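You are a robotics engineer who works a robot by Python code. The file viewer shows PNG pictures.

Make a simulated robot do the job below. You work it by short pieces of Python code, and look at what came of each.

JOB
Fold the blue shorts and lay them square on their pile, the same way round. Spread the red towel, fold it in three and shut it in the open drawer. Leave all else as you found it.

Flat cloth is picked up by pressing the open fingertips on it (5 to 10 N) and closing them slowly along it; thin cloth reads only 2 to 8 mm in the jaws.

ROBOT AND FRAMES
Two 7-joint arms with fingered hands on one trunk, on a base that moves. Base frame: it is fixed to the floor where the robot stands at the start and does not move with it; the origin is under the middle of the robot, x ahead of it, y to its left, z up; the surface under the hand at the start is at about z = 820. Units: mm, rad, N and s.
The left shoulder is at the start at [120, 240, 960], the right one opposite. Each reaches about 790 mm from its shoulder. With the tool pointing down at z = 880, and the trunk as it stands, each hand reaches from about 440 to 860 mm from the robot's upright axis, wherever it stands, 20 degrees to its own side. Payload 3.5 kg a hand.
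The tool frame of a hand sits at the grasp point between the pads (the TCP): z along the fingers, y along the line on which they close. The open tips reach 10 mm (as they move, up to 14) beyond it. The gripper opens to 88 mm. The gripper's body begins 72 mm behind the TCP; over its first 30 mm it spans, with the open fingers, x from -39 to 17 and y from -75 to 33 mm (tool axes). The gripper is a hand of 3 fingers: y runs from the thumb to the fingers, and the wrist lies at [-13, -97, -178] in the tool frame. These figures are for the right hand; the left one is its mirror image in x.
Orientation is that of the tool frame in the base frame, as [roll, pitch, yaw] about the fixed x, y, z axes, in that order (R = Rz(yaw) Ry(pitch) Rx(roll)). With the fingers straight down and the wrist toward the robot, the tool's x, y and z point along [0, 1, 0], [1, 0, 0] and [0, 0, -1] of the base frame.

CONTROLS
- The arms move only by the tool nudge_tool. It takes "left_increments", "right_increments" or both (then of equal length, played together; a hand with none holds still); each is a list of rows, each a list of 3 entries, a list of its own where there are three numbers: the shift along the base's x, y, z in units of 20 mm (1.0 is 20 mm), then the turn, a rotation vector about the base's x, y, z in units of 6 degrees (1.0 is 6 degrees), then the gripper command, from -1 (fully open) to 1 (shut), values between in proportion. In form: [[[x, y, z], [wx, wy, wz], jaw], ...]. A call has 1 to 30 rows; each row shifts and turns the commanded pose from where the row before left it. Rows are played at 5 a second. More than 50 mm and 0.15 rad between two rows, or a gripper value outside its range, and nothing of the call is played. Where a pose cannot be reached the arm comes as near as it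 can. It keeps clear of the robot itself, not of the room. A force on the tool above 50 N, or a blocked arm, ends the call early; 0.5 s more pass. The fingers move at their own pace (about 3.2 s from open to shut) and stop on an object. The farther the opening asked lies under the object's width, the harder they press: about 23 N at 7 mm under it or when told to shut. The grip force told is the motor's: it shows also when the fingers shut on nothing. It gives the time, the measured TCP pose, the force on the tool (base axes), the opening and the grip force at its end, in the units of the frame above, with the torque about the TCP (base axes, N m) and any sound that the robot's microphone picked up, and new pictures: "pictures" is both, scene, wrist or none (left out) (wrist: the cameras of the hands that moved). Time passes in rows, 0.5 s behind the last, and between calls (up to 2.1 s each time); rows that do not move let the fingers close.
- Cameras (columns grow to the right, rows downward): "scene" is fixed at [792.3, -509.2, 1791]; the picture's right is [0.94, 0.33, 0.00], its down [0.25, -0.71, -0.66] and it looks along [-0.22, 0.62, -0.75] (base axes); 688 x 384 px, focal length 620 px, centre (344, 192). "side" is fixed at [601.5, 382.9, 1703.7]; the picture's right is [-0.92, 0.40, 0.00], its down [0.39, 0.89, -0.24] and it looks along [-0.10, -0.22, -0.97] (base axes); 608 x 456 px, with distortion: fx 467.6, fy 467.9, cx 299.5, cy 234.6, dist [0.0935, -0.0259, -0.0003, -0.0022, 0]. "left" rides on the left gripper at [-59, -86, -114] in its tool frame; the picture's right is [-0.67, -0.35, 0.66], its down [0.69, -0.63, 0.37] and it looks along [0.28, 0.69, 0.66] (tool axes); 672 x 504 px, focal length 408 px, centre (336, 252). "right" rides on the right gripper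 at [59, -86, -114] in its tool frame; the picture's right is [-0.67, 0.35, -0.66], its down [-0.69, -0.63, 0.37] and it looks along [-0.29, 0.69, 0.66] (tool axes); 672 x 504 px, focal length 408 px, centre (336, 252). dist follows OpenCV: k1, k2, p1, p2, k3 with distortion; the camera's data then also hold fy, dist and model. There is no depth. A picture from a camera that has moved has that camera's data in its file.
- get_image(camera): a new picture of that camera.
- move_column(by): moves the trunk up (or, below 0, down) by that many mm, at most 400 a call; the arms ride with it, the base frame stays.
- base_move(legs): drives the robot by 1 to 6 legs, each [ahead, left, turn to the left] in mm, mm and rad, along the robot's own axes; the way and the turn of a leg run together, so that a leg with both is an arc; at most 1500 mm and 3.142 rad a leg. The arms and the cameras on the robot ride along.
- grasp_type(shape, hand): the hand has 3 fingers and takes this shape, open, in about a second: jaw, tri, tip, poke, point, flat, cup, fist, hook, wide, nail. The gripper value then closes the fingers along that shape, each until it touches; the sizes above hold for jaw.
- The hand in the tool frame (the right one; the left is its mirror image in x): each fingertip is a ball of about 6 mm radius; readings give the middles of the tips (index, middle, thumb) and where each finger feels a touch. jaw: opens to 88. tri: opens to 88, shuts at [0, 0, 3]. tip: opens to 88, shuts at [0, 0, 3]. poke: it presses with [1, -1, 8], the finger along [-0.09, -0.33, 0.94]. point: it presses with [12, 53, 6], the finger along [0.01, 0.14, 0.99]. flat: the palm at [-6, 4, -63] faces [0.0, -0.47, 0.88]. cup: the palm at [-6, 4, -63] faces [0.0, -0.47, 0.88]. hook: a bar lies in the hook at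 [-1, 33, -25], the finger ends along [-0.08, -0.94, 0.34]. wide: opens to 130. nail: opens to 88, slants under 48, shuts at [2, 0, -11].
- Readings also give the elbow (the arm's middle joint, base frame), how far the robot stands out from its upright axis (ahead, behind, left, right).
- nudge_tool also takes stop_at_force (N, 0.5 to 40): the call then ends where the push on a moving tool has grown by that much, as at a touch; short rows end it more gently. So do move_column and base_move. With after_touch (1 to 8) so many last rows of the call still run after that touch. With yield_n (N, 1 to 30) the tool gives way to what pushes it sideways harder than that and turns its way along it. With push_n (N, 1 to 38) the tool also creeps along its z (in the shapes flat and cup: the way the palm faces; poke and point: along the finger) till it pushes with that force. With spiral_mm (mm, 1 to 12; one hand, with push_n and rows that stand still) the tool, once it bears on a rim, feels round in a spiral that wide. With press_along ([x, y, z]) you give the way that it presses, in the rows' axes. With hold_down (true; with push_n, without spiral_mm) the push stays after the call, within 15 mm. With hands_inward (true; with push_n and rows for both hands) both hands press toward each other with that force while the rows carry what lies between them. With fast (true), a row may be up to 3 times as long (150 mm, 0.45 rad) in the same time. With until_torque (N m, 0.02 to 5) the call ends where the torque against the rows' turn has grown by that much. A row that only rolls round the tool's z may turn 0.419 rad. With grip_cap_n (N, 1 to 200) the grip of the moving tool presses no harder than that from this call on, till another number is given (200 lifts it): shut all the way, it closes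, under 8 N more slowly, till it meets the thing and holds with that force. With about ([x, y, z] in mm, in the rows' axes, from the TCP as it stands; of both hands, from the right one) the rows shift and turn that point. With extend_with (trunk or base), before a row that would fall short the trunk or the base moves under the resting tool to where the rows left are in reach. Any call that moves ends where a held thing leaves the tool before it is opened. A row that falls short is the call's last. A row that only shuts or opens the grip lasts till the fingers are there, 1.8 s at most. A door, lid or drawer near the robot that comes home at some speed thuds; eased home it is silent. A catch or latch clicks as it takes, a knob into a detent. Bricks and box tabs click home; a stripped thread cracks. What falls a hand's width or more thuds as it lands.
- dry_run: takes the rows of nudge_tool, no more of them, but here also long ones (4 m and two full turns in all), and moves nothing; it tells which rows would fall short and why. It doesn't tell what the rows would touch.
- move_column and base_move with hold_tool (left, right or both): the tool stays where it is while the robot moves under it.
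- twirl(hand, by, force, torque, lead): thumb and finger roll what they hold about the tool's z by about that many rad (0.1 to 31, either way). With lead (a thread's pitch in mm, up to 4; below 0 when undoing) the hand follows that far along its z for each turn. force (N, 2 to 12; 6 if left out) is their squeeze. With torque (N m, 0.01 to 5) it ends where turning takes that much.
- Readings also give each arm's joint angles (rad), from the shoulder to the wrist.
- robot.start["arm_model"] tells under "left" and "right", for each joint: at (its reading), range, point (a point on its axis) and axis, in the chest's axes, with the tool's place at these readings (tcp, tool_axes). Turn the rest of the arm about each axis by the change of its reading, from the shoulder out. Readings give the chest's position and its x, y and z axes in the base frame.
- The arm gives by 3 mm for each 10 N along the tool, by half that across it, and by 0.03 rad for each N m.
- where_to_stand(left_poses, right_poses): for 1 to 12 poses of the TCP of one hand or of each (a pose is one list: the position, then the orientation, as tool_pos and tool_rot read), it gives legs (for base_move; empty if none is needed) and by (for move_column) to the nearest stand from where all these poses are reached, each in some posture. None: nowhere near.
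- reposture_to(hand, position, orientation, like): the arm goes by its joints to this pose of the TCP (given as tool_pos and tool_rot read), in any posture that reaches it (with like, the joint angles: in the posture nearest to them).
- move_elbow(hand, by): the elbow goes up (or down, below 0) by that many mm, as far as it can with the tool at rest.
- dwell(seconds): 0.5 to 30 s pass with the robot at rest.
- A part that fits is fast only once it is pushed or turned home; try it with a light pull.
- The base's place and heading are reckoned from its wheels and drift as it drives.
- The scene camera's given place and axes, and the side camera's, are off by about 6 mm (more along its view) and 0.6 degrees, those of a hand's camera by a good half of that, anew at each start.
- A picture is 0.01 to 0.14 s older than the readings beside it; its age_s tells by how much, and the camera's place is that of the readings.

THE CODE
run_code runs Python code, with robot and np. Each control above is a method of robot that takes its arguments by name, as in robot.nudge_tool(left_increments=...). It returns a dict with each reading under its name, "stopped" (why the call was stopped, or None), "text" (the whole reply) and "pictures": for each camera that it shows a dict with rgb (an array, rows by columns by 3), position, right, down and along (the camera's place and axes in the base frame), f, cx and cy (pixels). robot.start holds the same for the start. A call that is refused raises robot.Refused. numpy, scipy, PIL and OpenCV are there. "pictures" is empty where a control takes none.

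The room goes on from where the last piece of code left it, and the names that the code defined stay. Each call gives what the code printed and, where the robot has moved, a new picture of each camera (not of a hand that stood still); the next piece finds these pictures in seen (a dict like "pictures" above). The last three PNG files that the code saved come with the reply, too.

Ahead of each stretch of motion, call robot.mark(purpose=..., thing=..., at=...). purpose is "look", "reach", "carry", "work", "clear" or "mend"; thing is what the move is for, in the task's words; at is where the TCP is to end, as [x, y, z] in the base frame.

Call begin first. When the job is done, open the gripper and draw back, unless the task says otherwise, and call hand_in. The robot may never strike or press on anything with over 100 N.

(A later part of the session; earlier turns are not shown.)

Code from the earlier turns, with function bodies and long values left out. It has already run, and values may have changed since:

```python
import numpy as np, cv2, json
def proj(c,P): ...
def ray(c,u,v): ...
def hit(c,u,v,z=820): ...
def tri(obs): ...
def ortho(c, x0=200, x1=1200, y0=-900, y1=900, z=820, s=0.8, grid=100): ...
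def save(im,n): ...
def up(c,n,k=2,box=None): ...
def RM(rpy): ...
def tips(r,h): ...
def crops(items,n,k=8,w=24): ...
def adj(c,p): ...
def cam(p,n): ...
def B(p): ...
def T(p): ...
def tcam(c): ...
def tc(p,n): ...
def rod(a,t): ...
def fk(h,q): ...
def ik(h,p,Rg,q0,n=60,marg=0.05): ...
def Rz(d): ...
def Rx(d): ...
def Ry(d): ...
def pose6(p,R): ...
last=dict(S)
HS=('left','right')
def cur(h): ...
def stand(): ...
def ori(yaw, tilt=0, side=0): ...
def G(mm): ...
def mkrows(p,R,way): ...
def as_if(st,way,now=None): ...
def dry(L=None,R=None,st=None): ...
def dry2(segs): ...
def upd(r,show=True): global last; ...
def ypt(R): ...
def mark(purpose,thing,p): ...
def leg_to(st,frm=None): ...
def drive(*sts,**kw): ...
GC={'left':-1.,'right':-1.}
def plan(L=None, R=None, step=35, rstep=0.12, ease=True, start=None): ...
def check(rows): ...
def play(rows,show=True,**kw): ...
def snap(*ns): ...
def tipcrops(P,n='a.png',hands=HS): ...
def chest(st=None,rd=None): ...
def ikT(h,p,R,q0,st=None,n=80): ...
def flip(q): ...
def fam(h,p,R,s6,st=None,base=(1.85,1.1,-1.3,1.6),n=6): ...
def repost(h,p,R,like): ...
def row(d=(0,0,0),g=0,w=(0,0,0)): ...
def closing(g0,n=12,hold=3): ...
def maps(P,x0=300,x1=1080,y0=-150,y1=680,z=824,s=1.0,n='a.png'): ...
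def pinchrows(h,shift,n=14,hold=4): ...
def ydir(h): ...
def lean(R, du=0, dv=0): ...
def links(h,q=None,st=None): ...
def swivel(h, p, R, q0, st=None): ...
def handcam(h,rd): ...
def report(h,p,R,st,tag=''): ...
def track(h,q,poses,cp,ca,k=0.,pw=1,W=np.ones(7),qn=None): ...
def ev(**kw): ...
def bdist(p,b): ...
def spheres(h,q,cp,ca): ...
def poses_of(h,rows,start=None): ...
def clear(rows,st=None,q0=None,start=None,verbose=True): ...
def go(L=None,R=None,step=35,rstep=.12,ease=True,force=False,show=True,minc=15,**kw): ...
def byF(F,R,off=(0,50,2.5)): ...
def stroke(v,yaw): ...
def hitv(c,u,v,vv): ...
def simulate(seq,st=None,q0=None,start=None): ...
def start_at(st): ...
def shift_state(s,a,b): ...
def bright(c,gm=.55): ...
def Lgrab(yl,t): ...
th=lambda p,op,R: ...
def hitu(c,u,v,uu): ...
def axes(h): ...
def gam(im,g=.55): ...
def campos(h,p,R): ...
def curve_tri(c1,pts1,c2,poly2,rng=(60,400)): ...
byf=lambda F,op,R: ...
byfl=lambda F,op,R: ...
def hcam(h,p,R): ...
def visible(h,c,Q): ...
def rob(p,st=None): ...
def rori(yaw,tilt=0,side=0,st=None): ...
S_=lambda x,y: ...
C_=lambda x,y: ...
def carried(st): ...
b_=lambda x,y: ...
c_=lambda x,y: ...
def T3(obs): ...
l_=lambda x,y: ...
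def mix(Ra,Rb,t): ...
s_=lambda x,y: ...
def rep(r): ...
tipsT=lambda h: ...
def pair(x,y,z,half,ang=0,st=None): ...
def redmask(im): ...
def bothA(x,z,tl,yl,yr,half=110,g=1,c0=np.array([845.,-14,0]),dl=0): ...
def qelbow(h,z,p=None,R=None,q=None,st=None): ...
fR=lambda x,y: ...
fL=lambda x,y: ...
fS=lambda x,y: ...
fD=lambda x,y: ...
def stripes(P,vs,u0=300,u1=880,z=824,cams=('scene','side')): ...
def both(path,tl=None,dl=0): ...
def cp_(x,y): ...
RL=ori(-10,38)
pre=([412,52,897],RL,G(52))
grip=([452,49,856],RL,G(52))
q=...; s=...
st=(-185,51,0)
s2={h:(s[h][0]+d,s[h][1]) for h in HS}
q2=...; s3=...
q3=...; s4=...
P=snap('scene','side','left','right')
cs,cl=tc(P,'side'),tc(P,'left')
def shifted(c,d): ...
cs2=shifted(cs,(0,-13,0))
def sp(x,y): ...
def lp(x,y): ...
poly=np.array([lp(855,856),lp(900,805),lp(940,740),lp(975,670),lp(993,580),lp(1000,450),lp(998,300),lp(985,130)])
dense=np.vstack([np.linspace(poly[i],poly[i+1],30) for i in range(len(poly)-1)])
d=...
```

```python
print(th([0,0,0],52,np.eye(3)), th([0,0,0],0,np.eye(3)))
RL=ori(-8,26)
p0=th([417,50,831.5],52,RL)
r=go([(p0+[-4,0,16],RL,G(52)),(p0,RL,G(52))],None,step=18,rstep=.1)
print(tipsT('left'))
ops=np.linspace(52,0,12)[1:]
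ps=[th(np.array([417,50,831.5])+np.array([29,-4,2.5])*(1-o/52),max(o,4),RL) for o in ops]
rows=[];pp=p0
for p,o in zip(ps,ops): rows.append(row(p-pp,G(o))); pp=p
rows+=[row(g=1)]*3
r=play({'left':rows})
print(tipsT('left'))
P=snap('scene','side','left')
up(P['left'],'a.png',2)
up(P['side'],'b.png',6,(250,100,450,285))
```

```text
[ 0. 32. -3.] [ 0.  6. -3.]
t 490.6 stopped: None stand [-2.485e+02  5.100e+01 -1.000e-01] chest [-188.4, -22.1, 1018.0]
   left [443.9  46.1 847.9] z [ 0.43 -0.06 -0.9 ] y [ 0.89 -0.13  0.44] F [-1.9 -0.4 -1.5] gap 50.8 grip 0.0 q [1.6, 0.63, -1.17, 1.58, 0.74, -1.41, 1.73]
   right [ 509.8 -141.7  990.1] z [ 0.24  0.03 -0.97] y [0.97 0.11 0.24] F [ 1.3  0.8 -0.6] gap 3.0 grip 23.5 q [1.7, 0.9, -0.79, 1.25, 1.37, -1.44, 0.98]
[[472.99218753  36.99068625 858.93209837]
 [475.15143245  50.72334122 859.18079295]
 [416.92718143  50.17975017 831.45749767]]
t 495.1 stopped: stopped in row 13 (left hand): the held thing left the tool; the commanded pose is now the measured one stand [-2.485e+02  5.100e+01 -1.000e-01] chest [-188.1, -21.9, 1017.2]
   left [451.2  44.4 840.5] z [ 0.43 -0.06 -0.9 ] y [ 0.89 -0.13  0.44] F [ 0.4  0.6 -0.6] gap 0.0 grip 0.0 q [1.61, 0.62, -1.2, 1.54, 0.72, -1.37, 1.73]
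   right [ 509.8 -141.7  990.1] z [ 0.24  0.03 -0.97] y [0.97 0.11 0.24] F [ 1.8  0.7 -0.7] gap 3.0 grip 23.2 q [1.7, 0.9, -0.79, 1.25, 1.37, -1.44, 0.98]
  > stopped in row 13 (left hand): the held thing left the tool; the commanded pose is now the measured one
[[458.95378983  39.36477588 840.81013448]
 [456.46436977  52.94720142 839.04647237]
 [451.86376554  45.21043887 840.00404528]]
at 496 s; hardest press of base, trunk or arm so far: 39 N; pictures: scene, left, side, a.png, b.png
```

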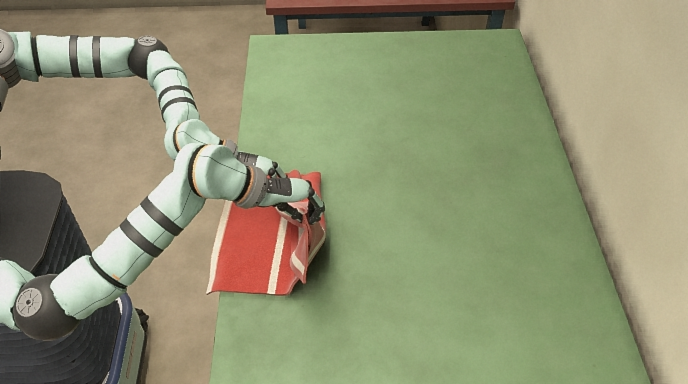

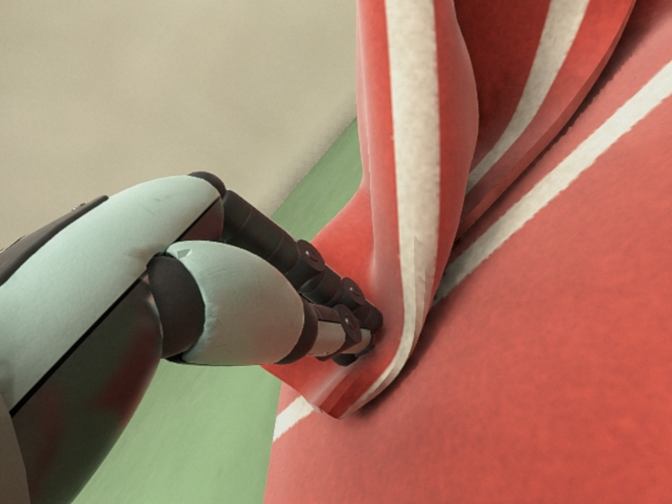

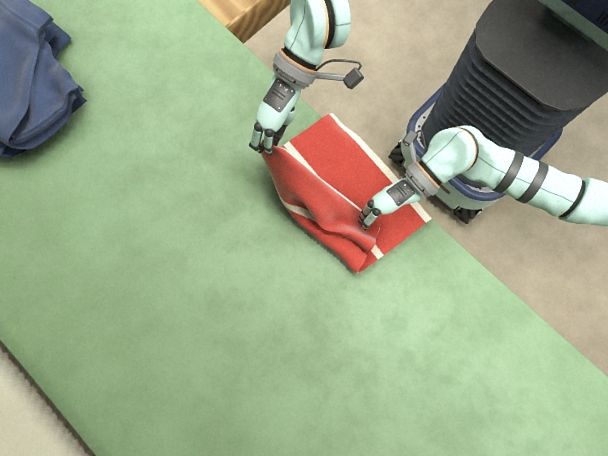

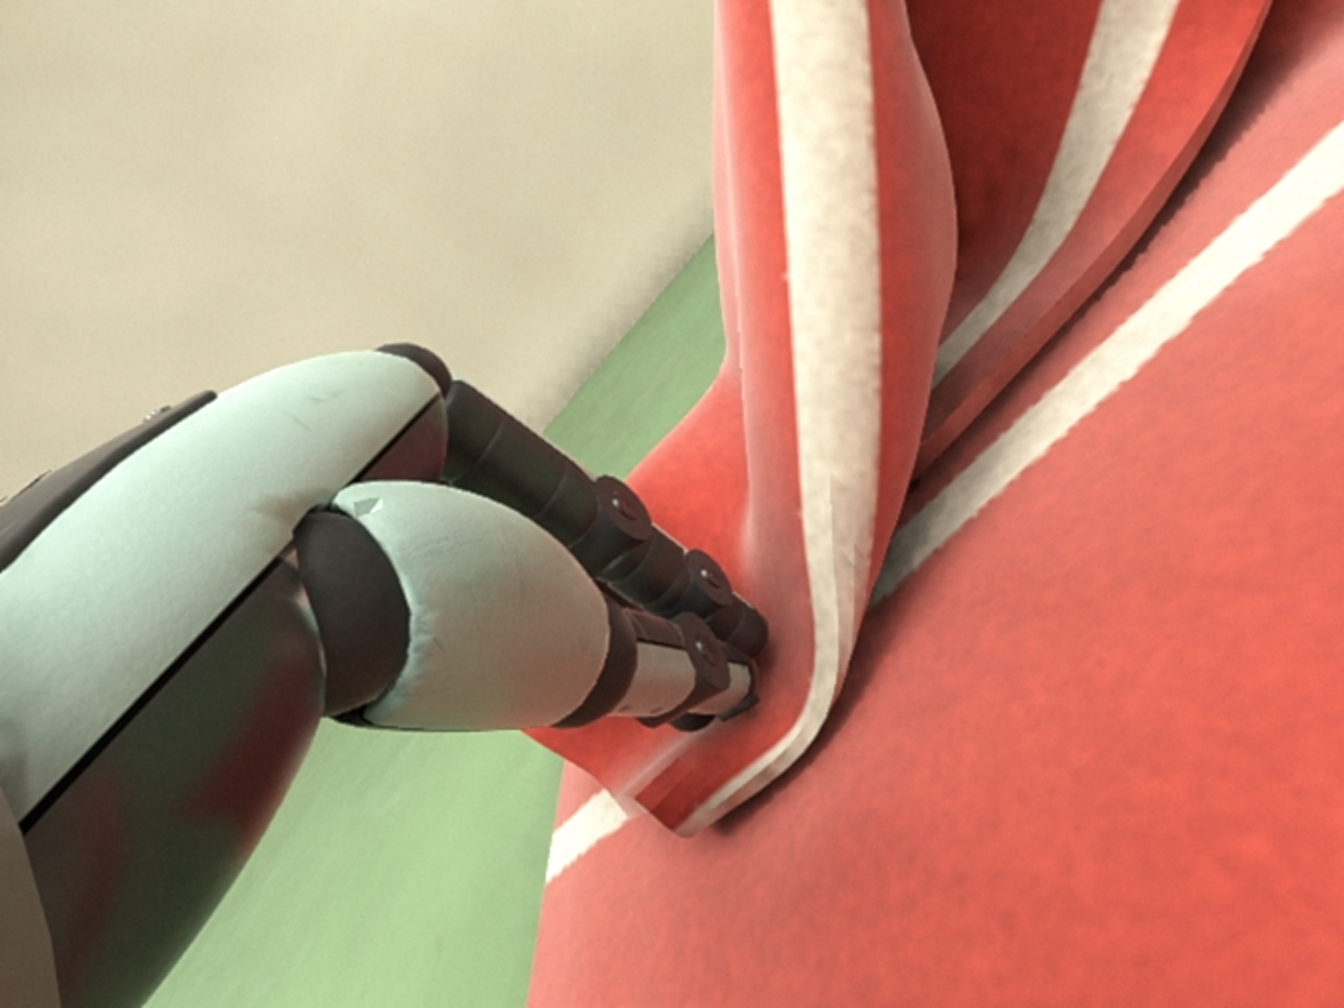

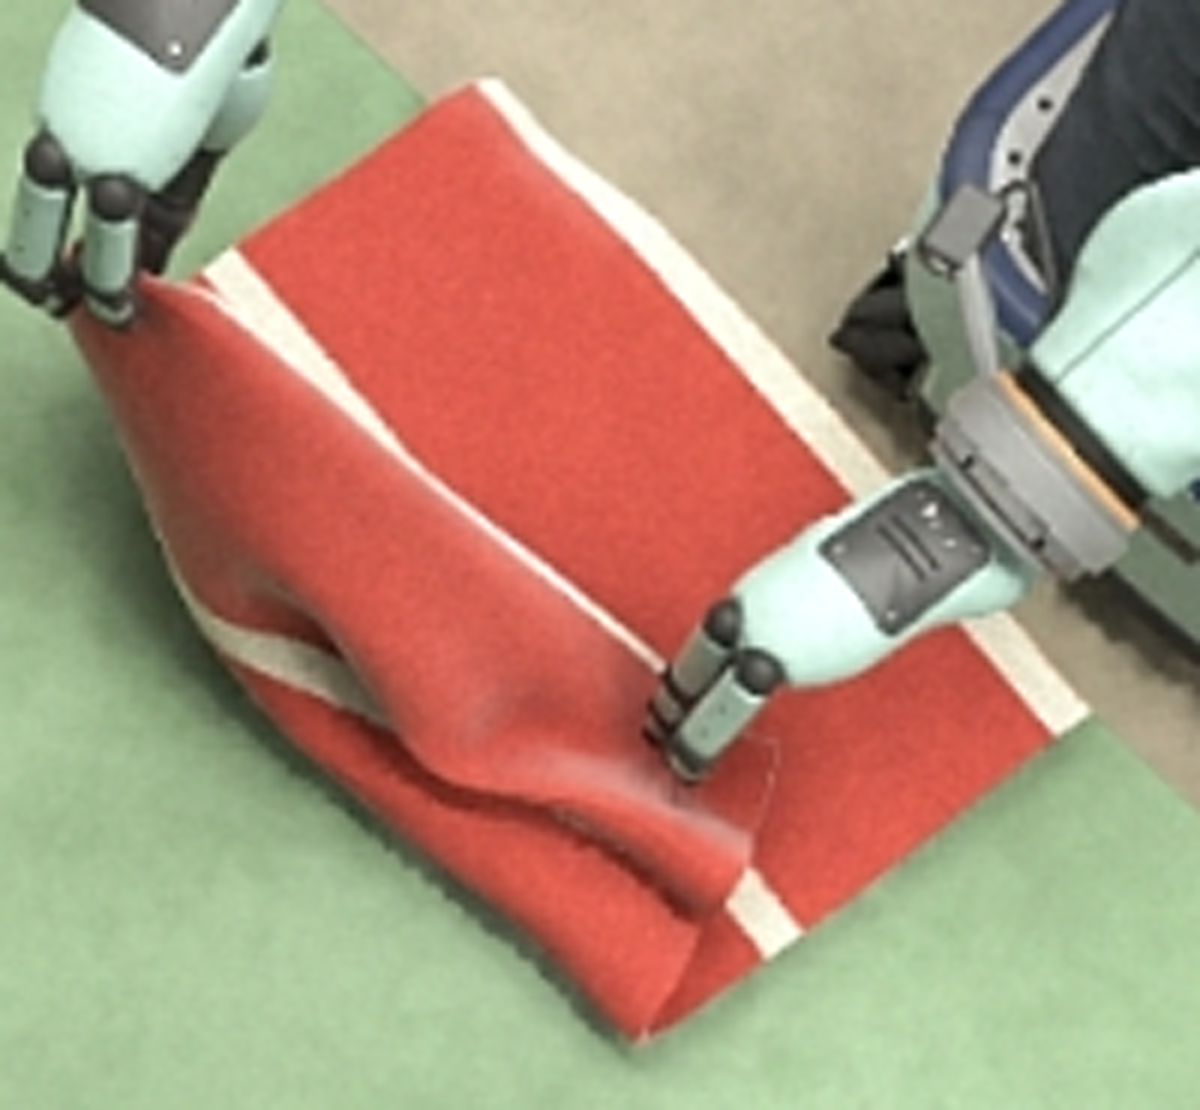

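```python
RL=ori(-10,38)
p1=th([418,12,836],54,RL)
pc,_=cur('left')
mark('mend','red towel',th([456,26,833],4,RL))
r=go([(pc+[-10,-3,16],ori(-9,30),G(20)),(p1+[-2,10,10],ori(-10,36),G(45)),(p1,RL,G(54))],None,step=10,rstep=.06)
print(tipsT('left'))
P=snap('scene','side','left')
up(P['left'],'a.png',2)
up(P['side'],'b.png',6,(250,100,450,285))
```

```text
t 498.3 stopped: None stand [-2.486e+02  5.110e+01 -1.000e-01] chest [-188.6, -22.3, 1018.2]
   left [441.5   7.6 859. ] z [ 0.61 -0.11 -0.79] y [ 0.78 -0.13  0.62] F [ 0.8 -0.5 -1.4] gap 44.7 grip 0.0 q [1.58, 0.55, -1.22, 1.59, 0.44, -1.4, 1.87]
   right [ 509.7 -141.8  990.1] z [ 0.24  0.03 -0.97] y [0.97 0.11 0.24] F [ 2.   0.1 -1. ] gap 3.0 grip 23.0 q [1.7, 0.9, -0.79, 1.25, 1.37, -1.44, 0.98]
[[466.48766302  -1.70896586 876.26217048]
 [468.75409648  11.59729316 874.04705191]
 [419.5477642   11.31148391 837.76640725]]
at 498 s; hardest press of base, trunk or arm so far: 39 N; pictures: scene, left, side, a.png, b.png
```

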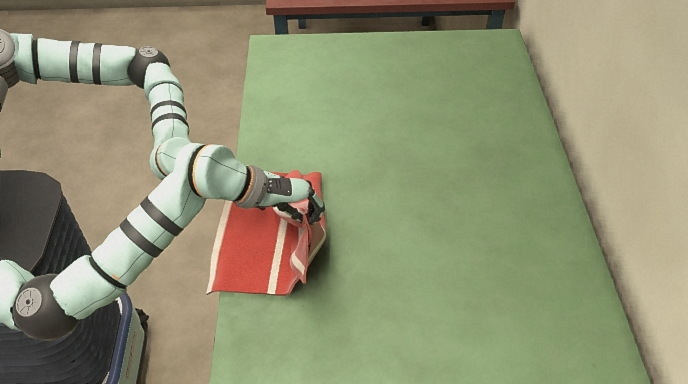

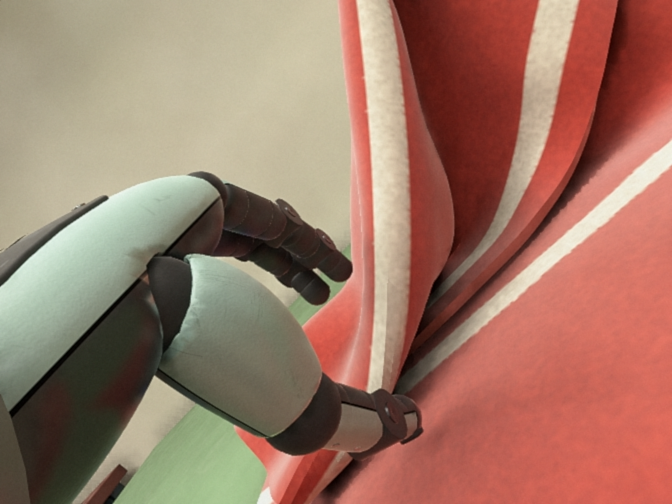

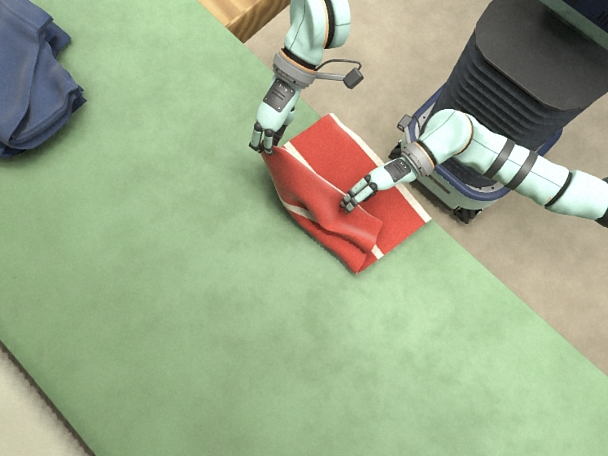

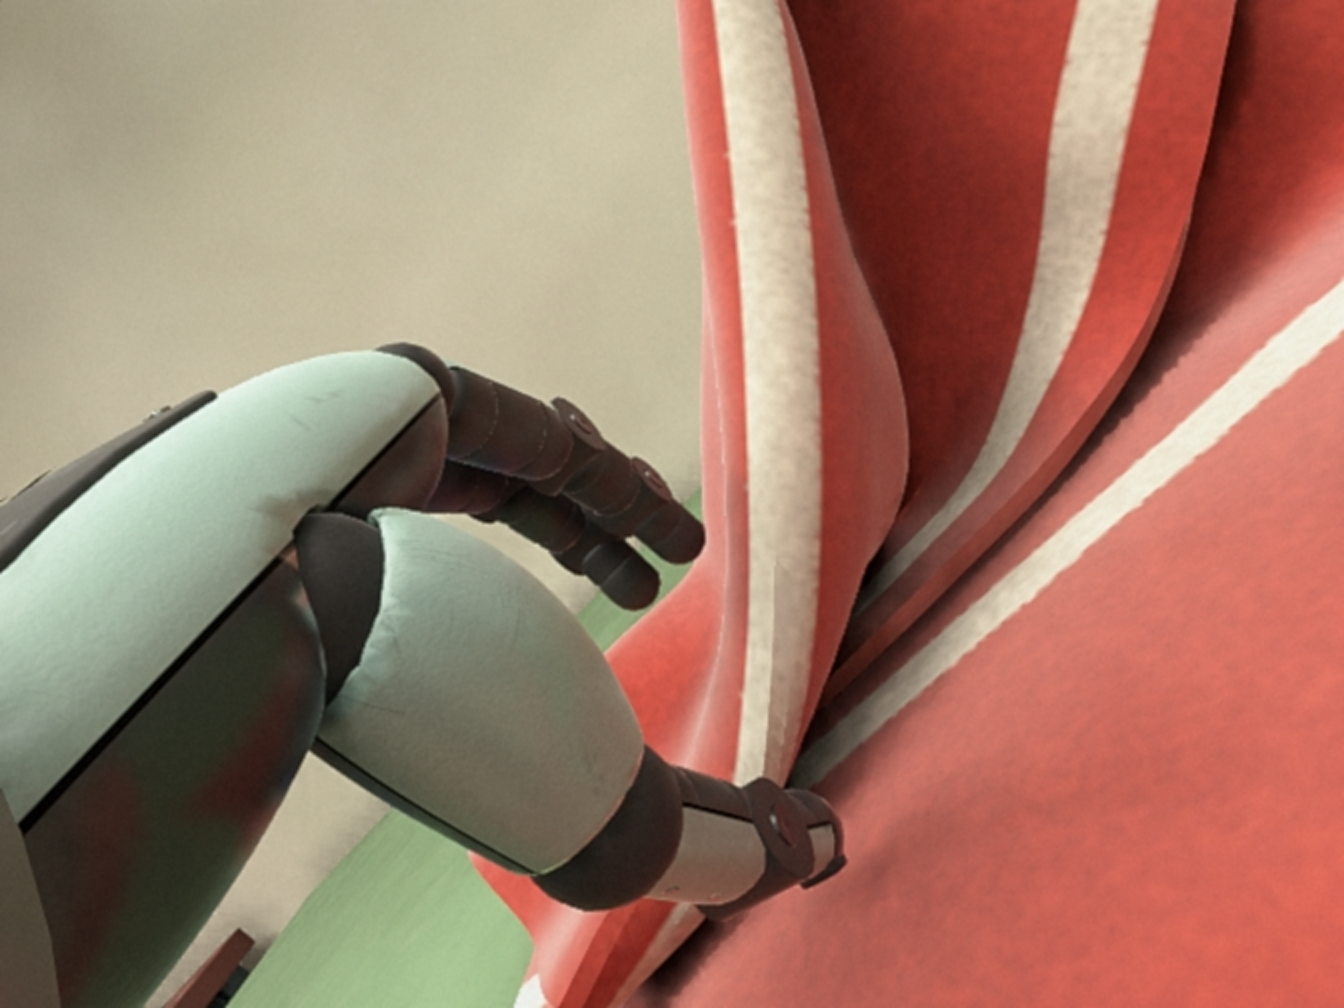

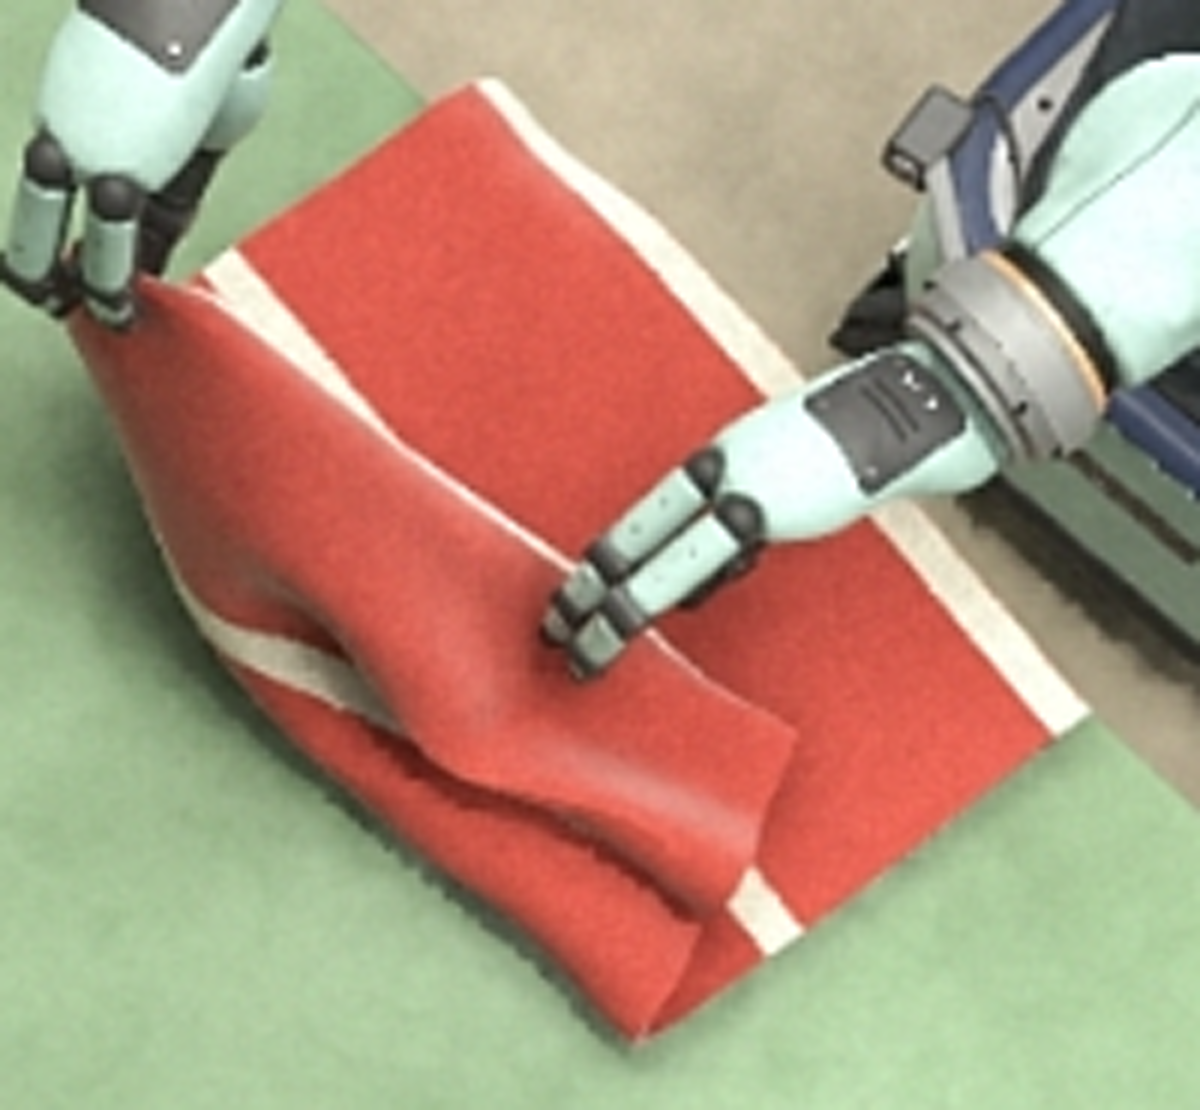

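```python
cl=tc(P,'left')
for pt in [(700,925),(790,780),(820,690),(860,570),(900,480),(900,380)]:
    o,d=ray(cl,*lp(*pt)); print(pt,[ (o+d*(u-o[0])/d[0]).round() for u in (435,445,455)])
for pt in [(800,770),(900,670),(1000,590)]:
    print('s4',hit(cl,*lp(*pt),824).round())
for pt in [(830,690),(900,630),(1000,530)]:
    print('flap edge',hit(cl,*lp(*pt),825).round())
print(tipsT('left'), last['left_opening'] if 'left_opening' in last else [k for k in last if 'left' in k])
```

```text
(700, 925) [array([435.,  44., 825.]), array([445.,  49., 820.]), array([455.,  54., 815.])]
(790, 780) [array([435.,  12., 833.]), array([445.,  15., 828.]), array([455.,  18., 824.])]
(820, 690) [array([435.,  -4., 841.]), array([445.,  -2., 837.]), array([455.,  -0., 833.])]
(860, 570) [array([435., -24., 851.]), array([445., -24., 848.]), array([455., -24., 845.])]
(900, 480) [array([435., -40., 857.]), array([445., -41., 854.]), array([455., -42., 852.])]
(900, 380) [array([435., -52., 869.]), array([445., -53., 867.]), array([455., -55., 865.])]
s4 [454.  15. 824.]
s4 [455. -14. 824.]
s4 [450. -39. 824.]
flap edge [471.   1. 825.]
flap edge [467. -20. 825.]
flap edge [468. -50. 825.]
[[466.48766302  -1.70896586 876.26217048]
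 [468.75409648  11.59729316 874.04705191]
 [419.5477642   11.31148391 837.76640725]] ['left_tool_pos', 'left_tool_rot', 'left_ft_force', 'left_moment', 'left_finger_gap', 'left_grasp_force', 'left_shape', 'left_fingertips', 'left_joint angles', 'left_elbow', 'trunk travel left (down, up)', "left joints allow a turn about the tool's z of", 'left_mean force', 'stopped in row 12 (left hand)', 'the left forearm leant on something, up to 27 N', 'stopped in row 13 (left hand)', 'left hand out of reach, approached as far as the arm can', 'the left forearm leant on something, up to 6 N', 'stopped in row 7 (left hand)', 'the left forearm leant on something, up to 66 N', 'left_touch', 'stopped in row 2 (left hand)']
at 498 s; hardest press of base, trunk or arm so far: 39 N; pictures: none, as the robot has not moved
```

```python
RL=ori(-10,42)
W=[(th(p,64,RL),RL,G(64)) for p in ([426,-14,832.5],[446,-14,832.5],[456,4,832.5],[456,24,832.5])]
r=go(W,None,step=11,rstep=.06)
print(tipsT('left'))
P=snap('left','side')
up(P['left'],'a.png',2)
up(P['side'],'b.png',6,(250,100,450,285))
```

```text
t 500.9 stopped: None stand [-2.485e+02  5.100e+01 -1.000e-01] chest [-188.1, -22.0, 1017.2]
   left [482.6  19.8 859.5] z [ 0.66 -0.12 -0.74] y [ 0.73 -0.13  0.67] F [-0.1 -2.2 -1.2] gap 63.6 grip 0.1 q [1.6, 0.55, -1.25, 1.44, 0.31, -1.22, 1.87]
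   right [ 509.9 -141.8  990.1] z [ 0.24  0.03 -0.97] y [0.97 0.11 0.24] F [ 1.9 -0.7 -3. ] gap 3.0 grip 23.0 q [1.7, 0.9, -0.79, 1.25, 1.37, -1.44, 0.98]
[[510.18823732   9.73629376 881.61632157]
 [514.76599302  23.44749665 881.37743212]
 [457.64313966  24.4968021  831.95194697]]
at 501 s; hardest press of base, trunk or arm so far: 39 N; pictures: scene, left, side, a.png, b.png
```

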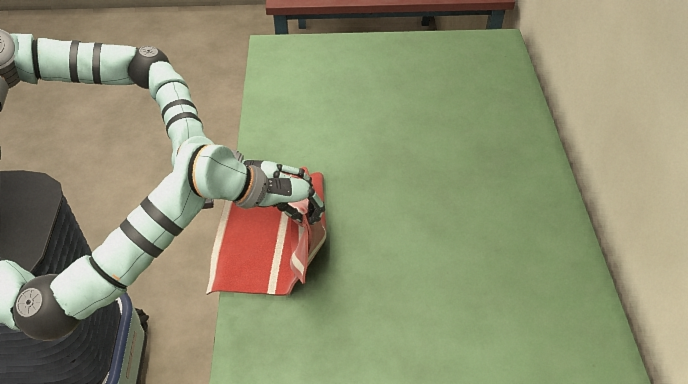

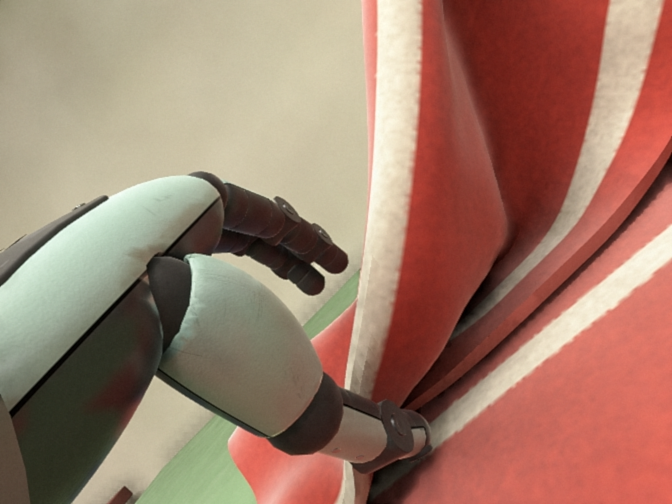

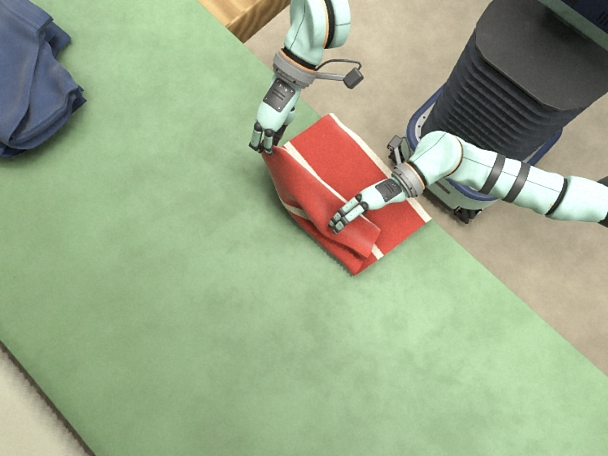

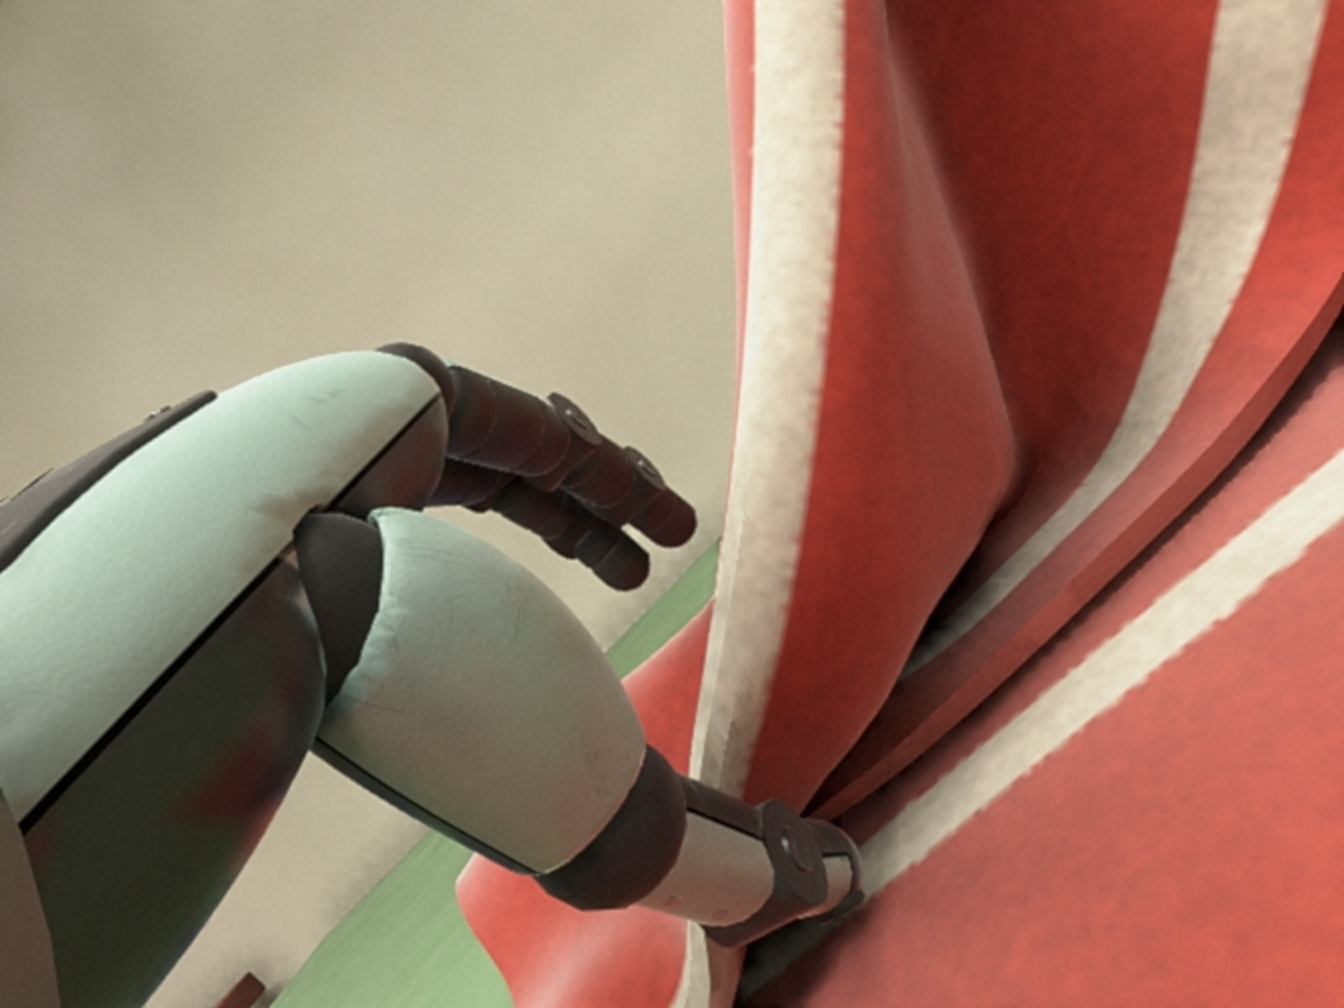

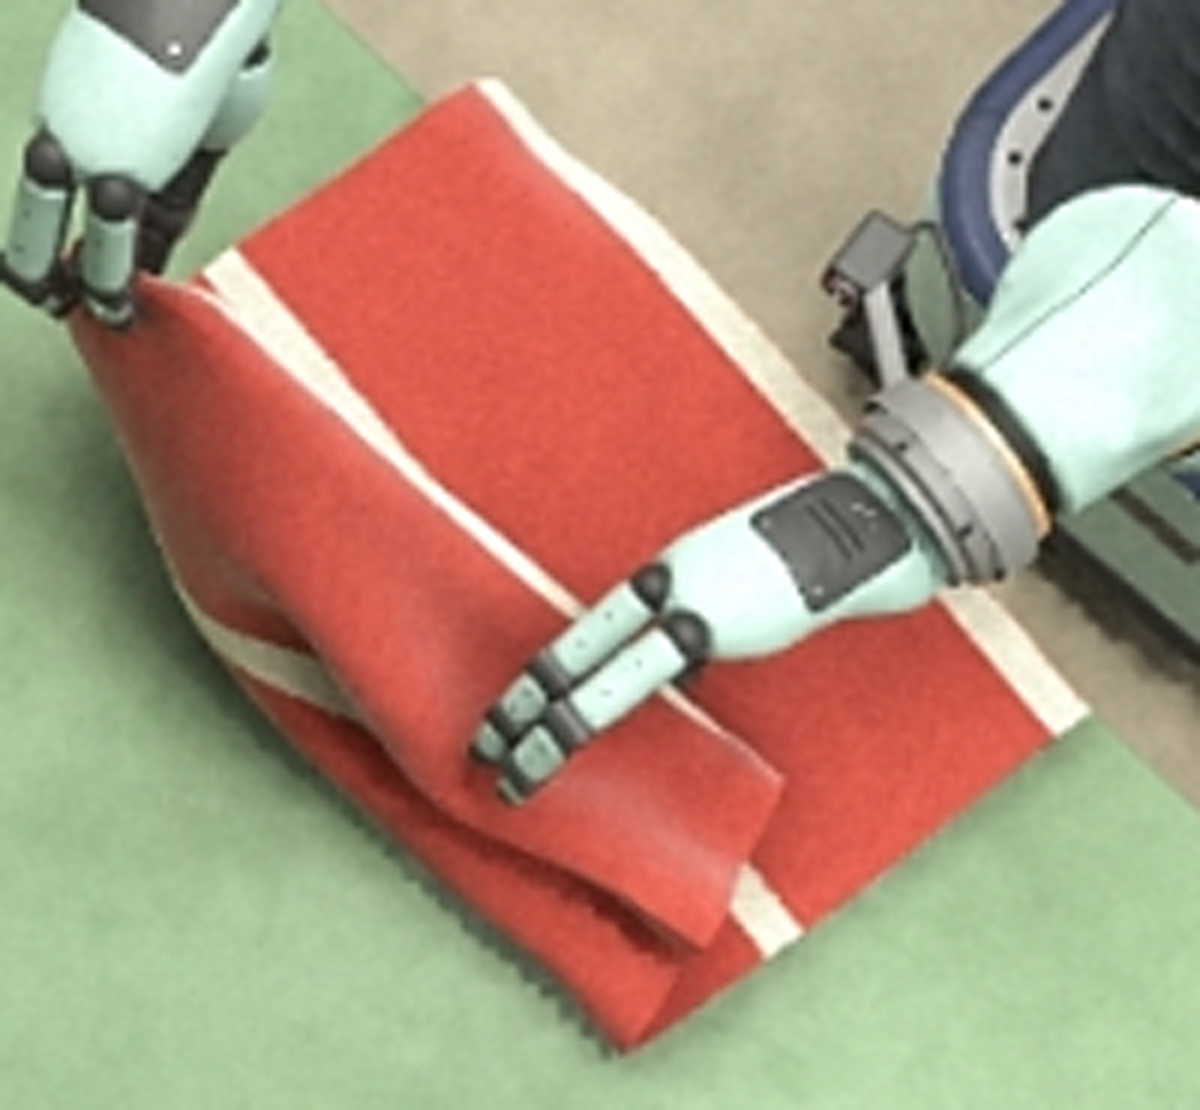

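```python
p0,_=cur('left')
ops=np.linspace(64,0,12)[1:]
ps=[th(np.array([457,24,832.5])+np.array([9,1,11])*(1-o/64),max(o,4),RL) for o in ops]
rows=[];pp=p0
for p,o in zip(ps,ops): rows.append(row(p-pp,G(o))); pp=p
rows+=[row(g=1)]*3
r=play({'left':rows})
print(tipsT('left'))
P=snap('left','side')
up(P['left'],'a.png',2)
up(P['side'],'b.png',6,(250,100,450,285))
```

```text
t 504.4 stopped: None stand [-2.485e+02  5.100e+01 -1.000e-01] chest [-187.8, -21.9, 1016.6]
   left [469.2  24.6 852. ] z [ 0.66 -0.12 -0.74] y [ 0.73 -0.13  0.67] F [ 0.7 -3.1  0.5] gap 0.3 grip 22.7 q [1.58, 0.58, -1.26, 1.52, 0.31, -1.27, 1.91]
   right [ 509.7 -141.6  989.7] z [ 0.24  0.03 -0.97] y [0.97 0.11 0.24] F [ 1.4  0.5 -4.3] gap 3.0 grip 23.2 q [1.7, 0.9, -0.79, 1.25, 1.37, -1.44, 0.98]
[[474.31065602  19.14135377 852.25881585]
 [475.39527546  34.28196874 853.55703744]
 [464.29392721  25.68933345 844.75154562]]
at 504 s; hardest press of base, trunk or arm so far: 39 N; pictures: scene, left, side, a.png, b.png
```

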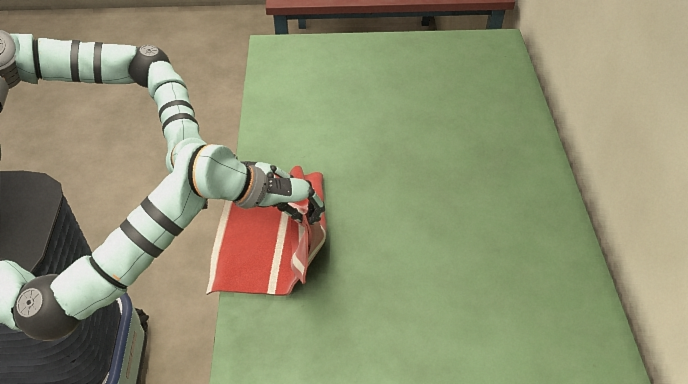

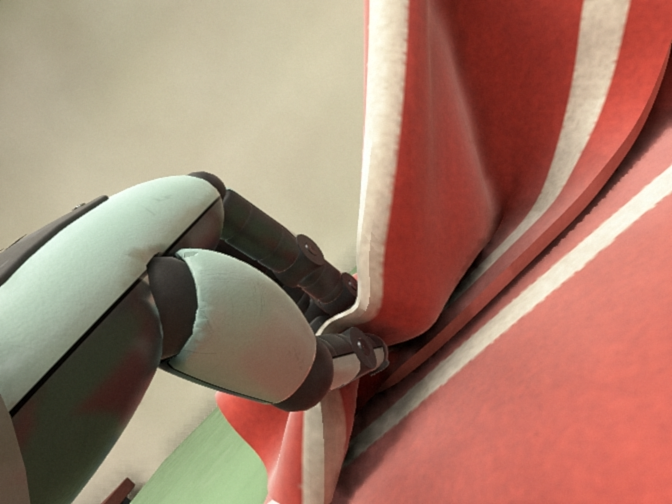

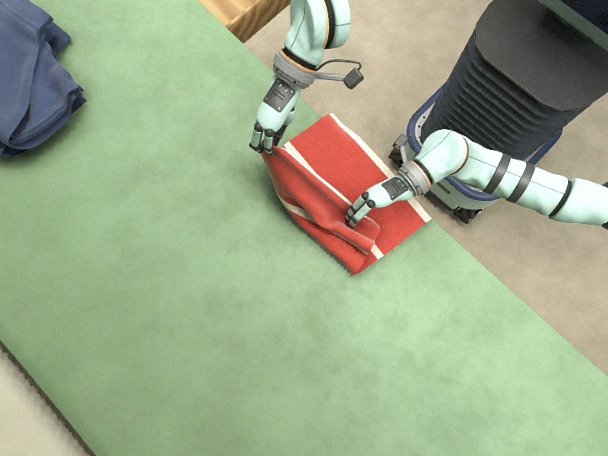

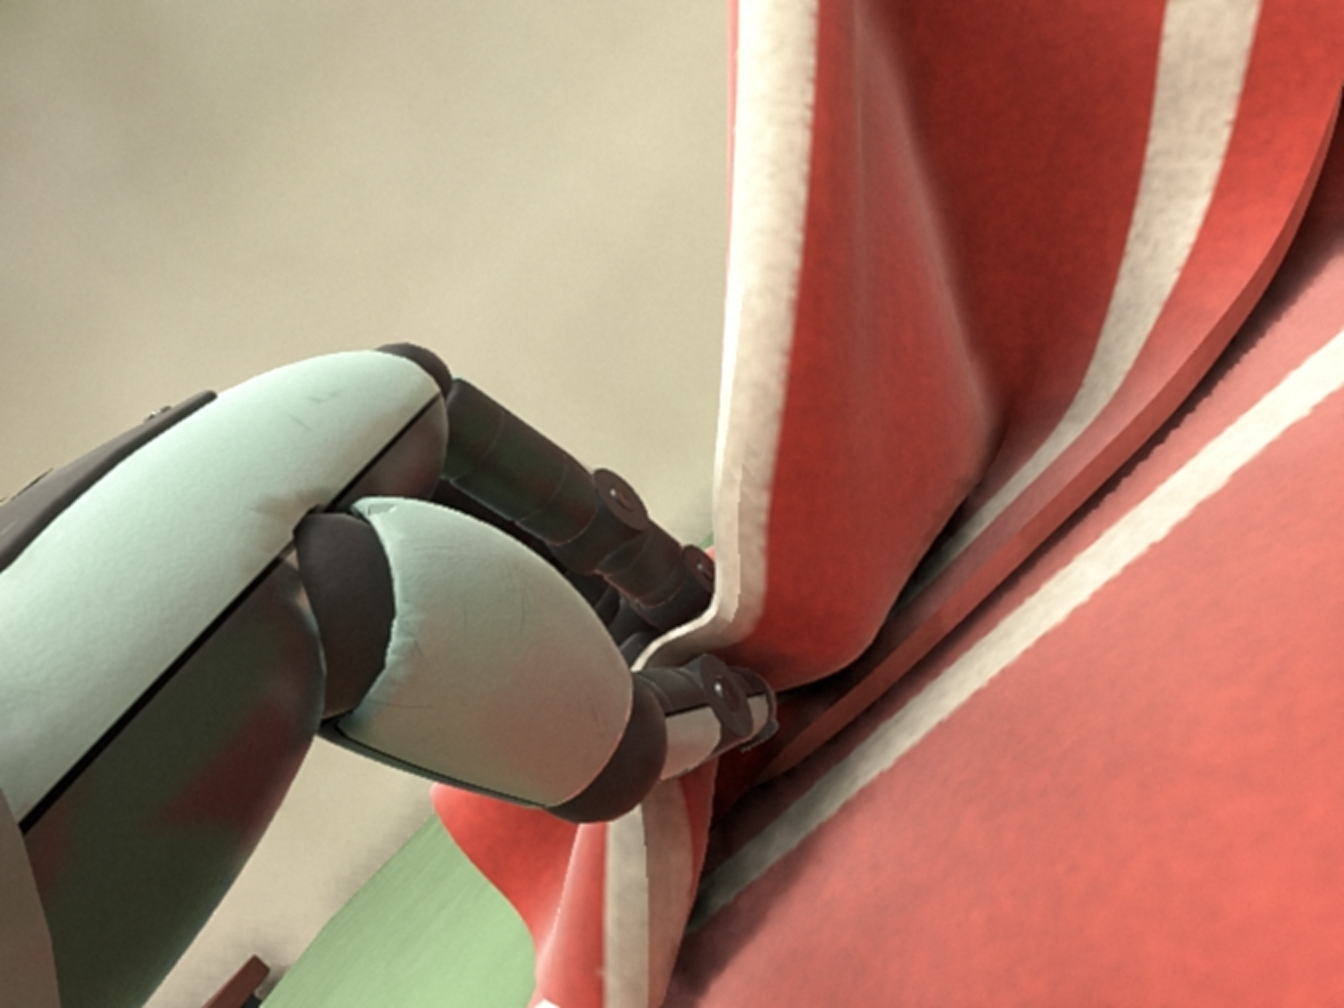

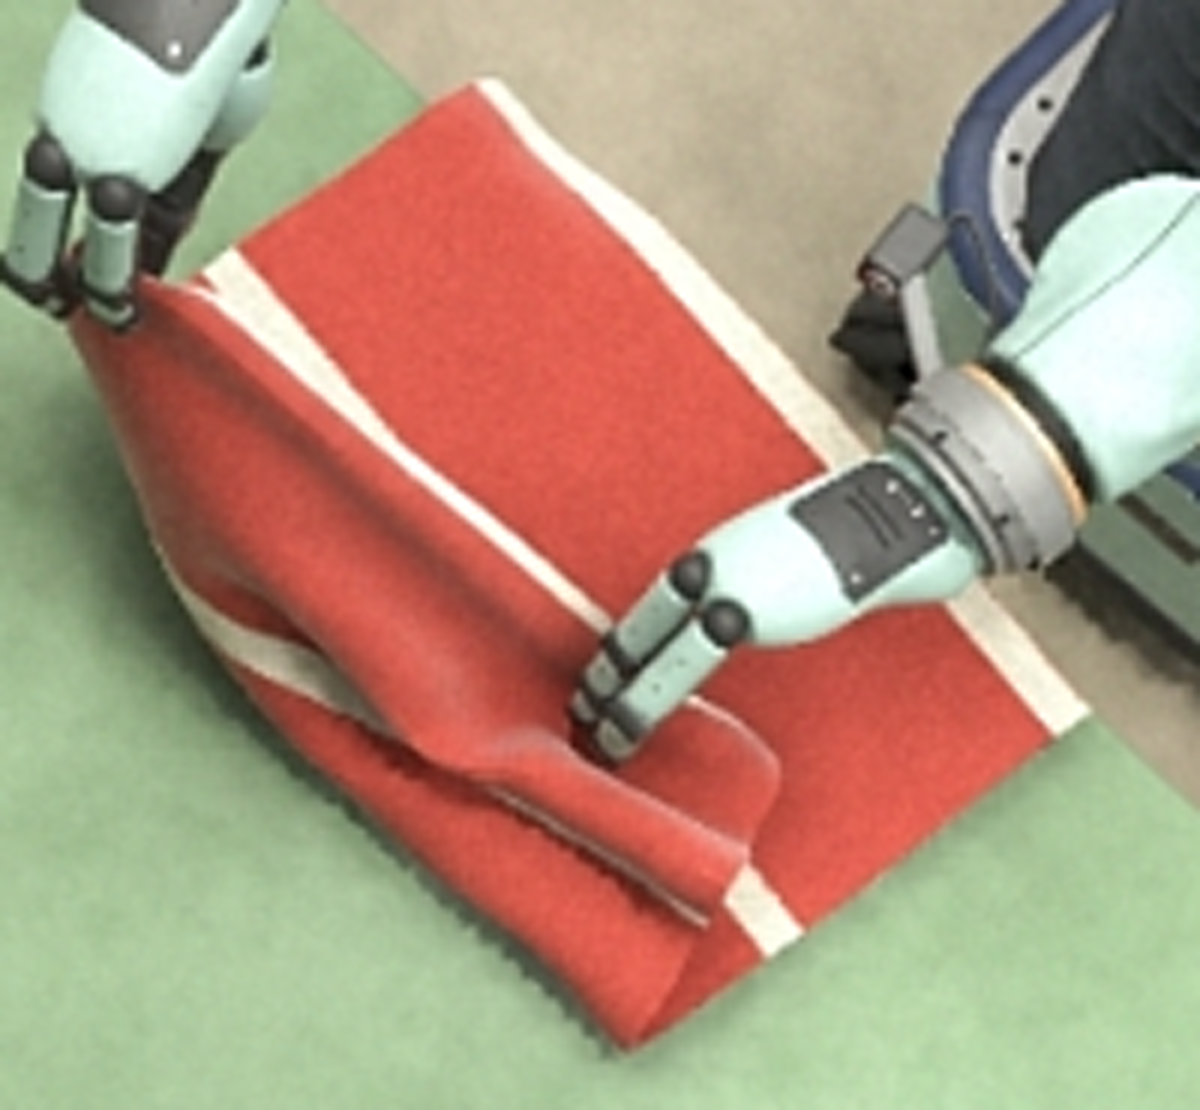

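```python
L1=[([490,46,905],ori(-9,40),1),([520,58,950],ori(-8,38),1)]
R1=[([514,-152,972],ori(6,23),1),([514,-157,950],ori(6,32),1)]
q,s=simulate([('level',L1,R1)])
st=(-180,51,0); d=np.array([68.5,0,0]); s2={h:(s[h][0]+d,s[h][1]) for h in HS}
L2=[([640,54,905],ori(-8,40),1),([682,52,858],ori(-8,40),1)]
R2=[([628,-160,905],ori(4,38),1),([664,-162,858],ori(4,40),1)]
q2,s3=simulate([('lay',L2,R2)],st,q,s2)
mark('mend','red towel',[673,-55,858])
r=go(L1,R1,step=22,rstep=.08)
if not r['stopped']:
    drive(st)
P=snap('scene','side')
up(P['scene'],'a.png',5,(190,100,420,330))
maps(P,280,760,-230,230,824,1.6,'b.png')
```

```text
level
  clr left (45, 'cam', 'table', 0) elbow end [ 176.  334. 1016.] q [1.78, 0.65, -1.2, 1.35, 0.64, -1.15, 1.63] margin 0.99 err 0
  clr right (139, 'elbow', 'drawer', 5) elbow end [ 123. -361.  975.] q [1.44, 1.0, -0.76, 1.53, 0.88, -1.08, 1.14] margin 0.99 err 0
lay
  clr left (44, 'cam', 'table', 5) elbow end [235. 200. 975.] q [1.79, 0.18, -1.33, 0.31, 0.34, -0.41, 1.49] margin 0.28 err 0
  clr right (44, 'cam', 'table', 5) elbow end [ 212. -300.  923.] q [1.38, 0.73, -0.79, 1.05, 0.35, -0.6, 1.13] margin 1.01 err 0
t 506.4 stopped: None stand [-2.485e+02  5.100e+01 -1.000e-01] chest [-187.9, -22.0, 1017.0]
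   left [520.9  57.9 949.7] z [ 0.61 -0.09 -0.79] y [ 0.78 -0.11  0.62] F [-0.5 -2.6 -1.7] gap 0.0 grip 23.2 q [1.78, 0.65, -1.2, 1.35, 0.63, -1.14, 1.63]
   right [ 514.1 -157.   950.7] z [ 0.53  0.06 -0.85] y [0.84 0.09 0.53] F [ 0.1 -0.9 -0.6] gap 3.0 grip 22.8 q [1.43, 1.0, -0.74, 1.54, 0.88, -1.09, 1.13]
t 508.2 stopped: None stand [-184.8   46.3    0.2] chest [-125.3, 2.7, 1017.1]
   left [587.6  58.4 950.2] z [ 0.61 -0.09 -0.79] y [ 0.78 -0.11  0.61] F [ 0.3 -1.7 -2.2] gap 0.0 grip 23.4 q [1.78, 0.65, -1.2, 1.35, 0.64, -1.15, 1.62]
   right [ 581.6 -156.1  951.6] z [ 0.52  0.06 -0.85] y [0.85 0.09 0.53] F [ 0.6  0.5 -2.2] gap 3.0 grip 23.2 q [1.43, 1.0, -0.74, 1.54, 0.88, -1.09, 1.13]
at 508 s; hardest press of base, trunk or arm so far: 39 N; pictures: scene, right, left, side, a.png, b.png
```

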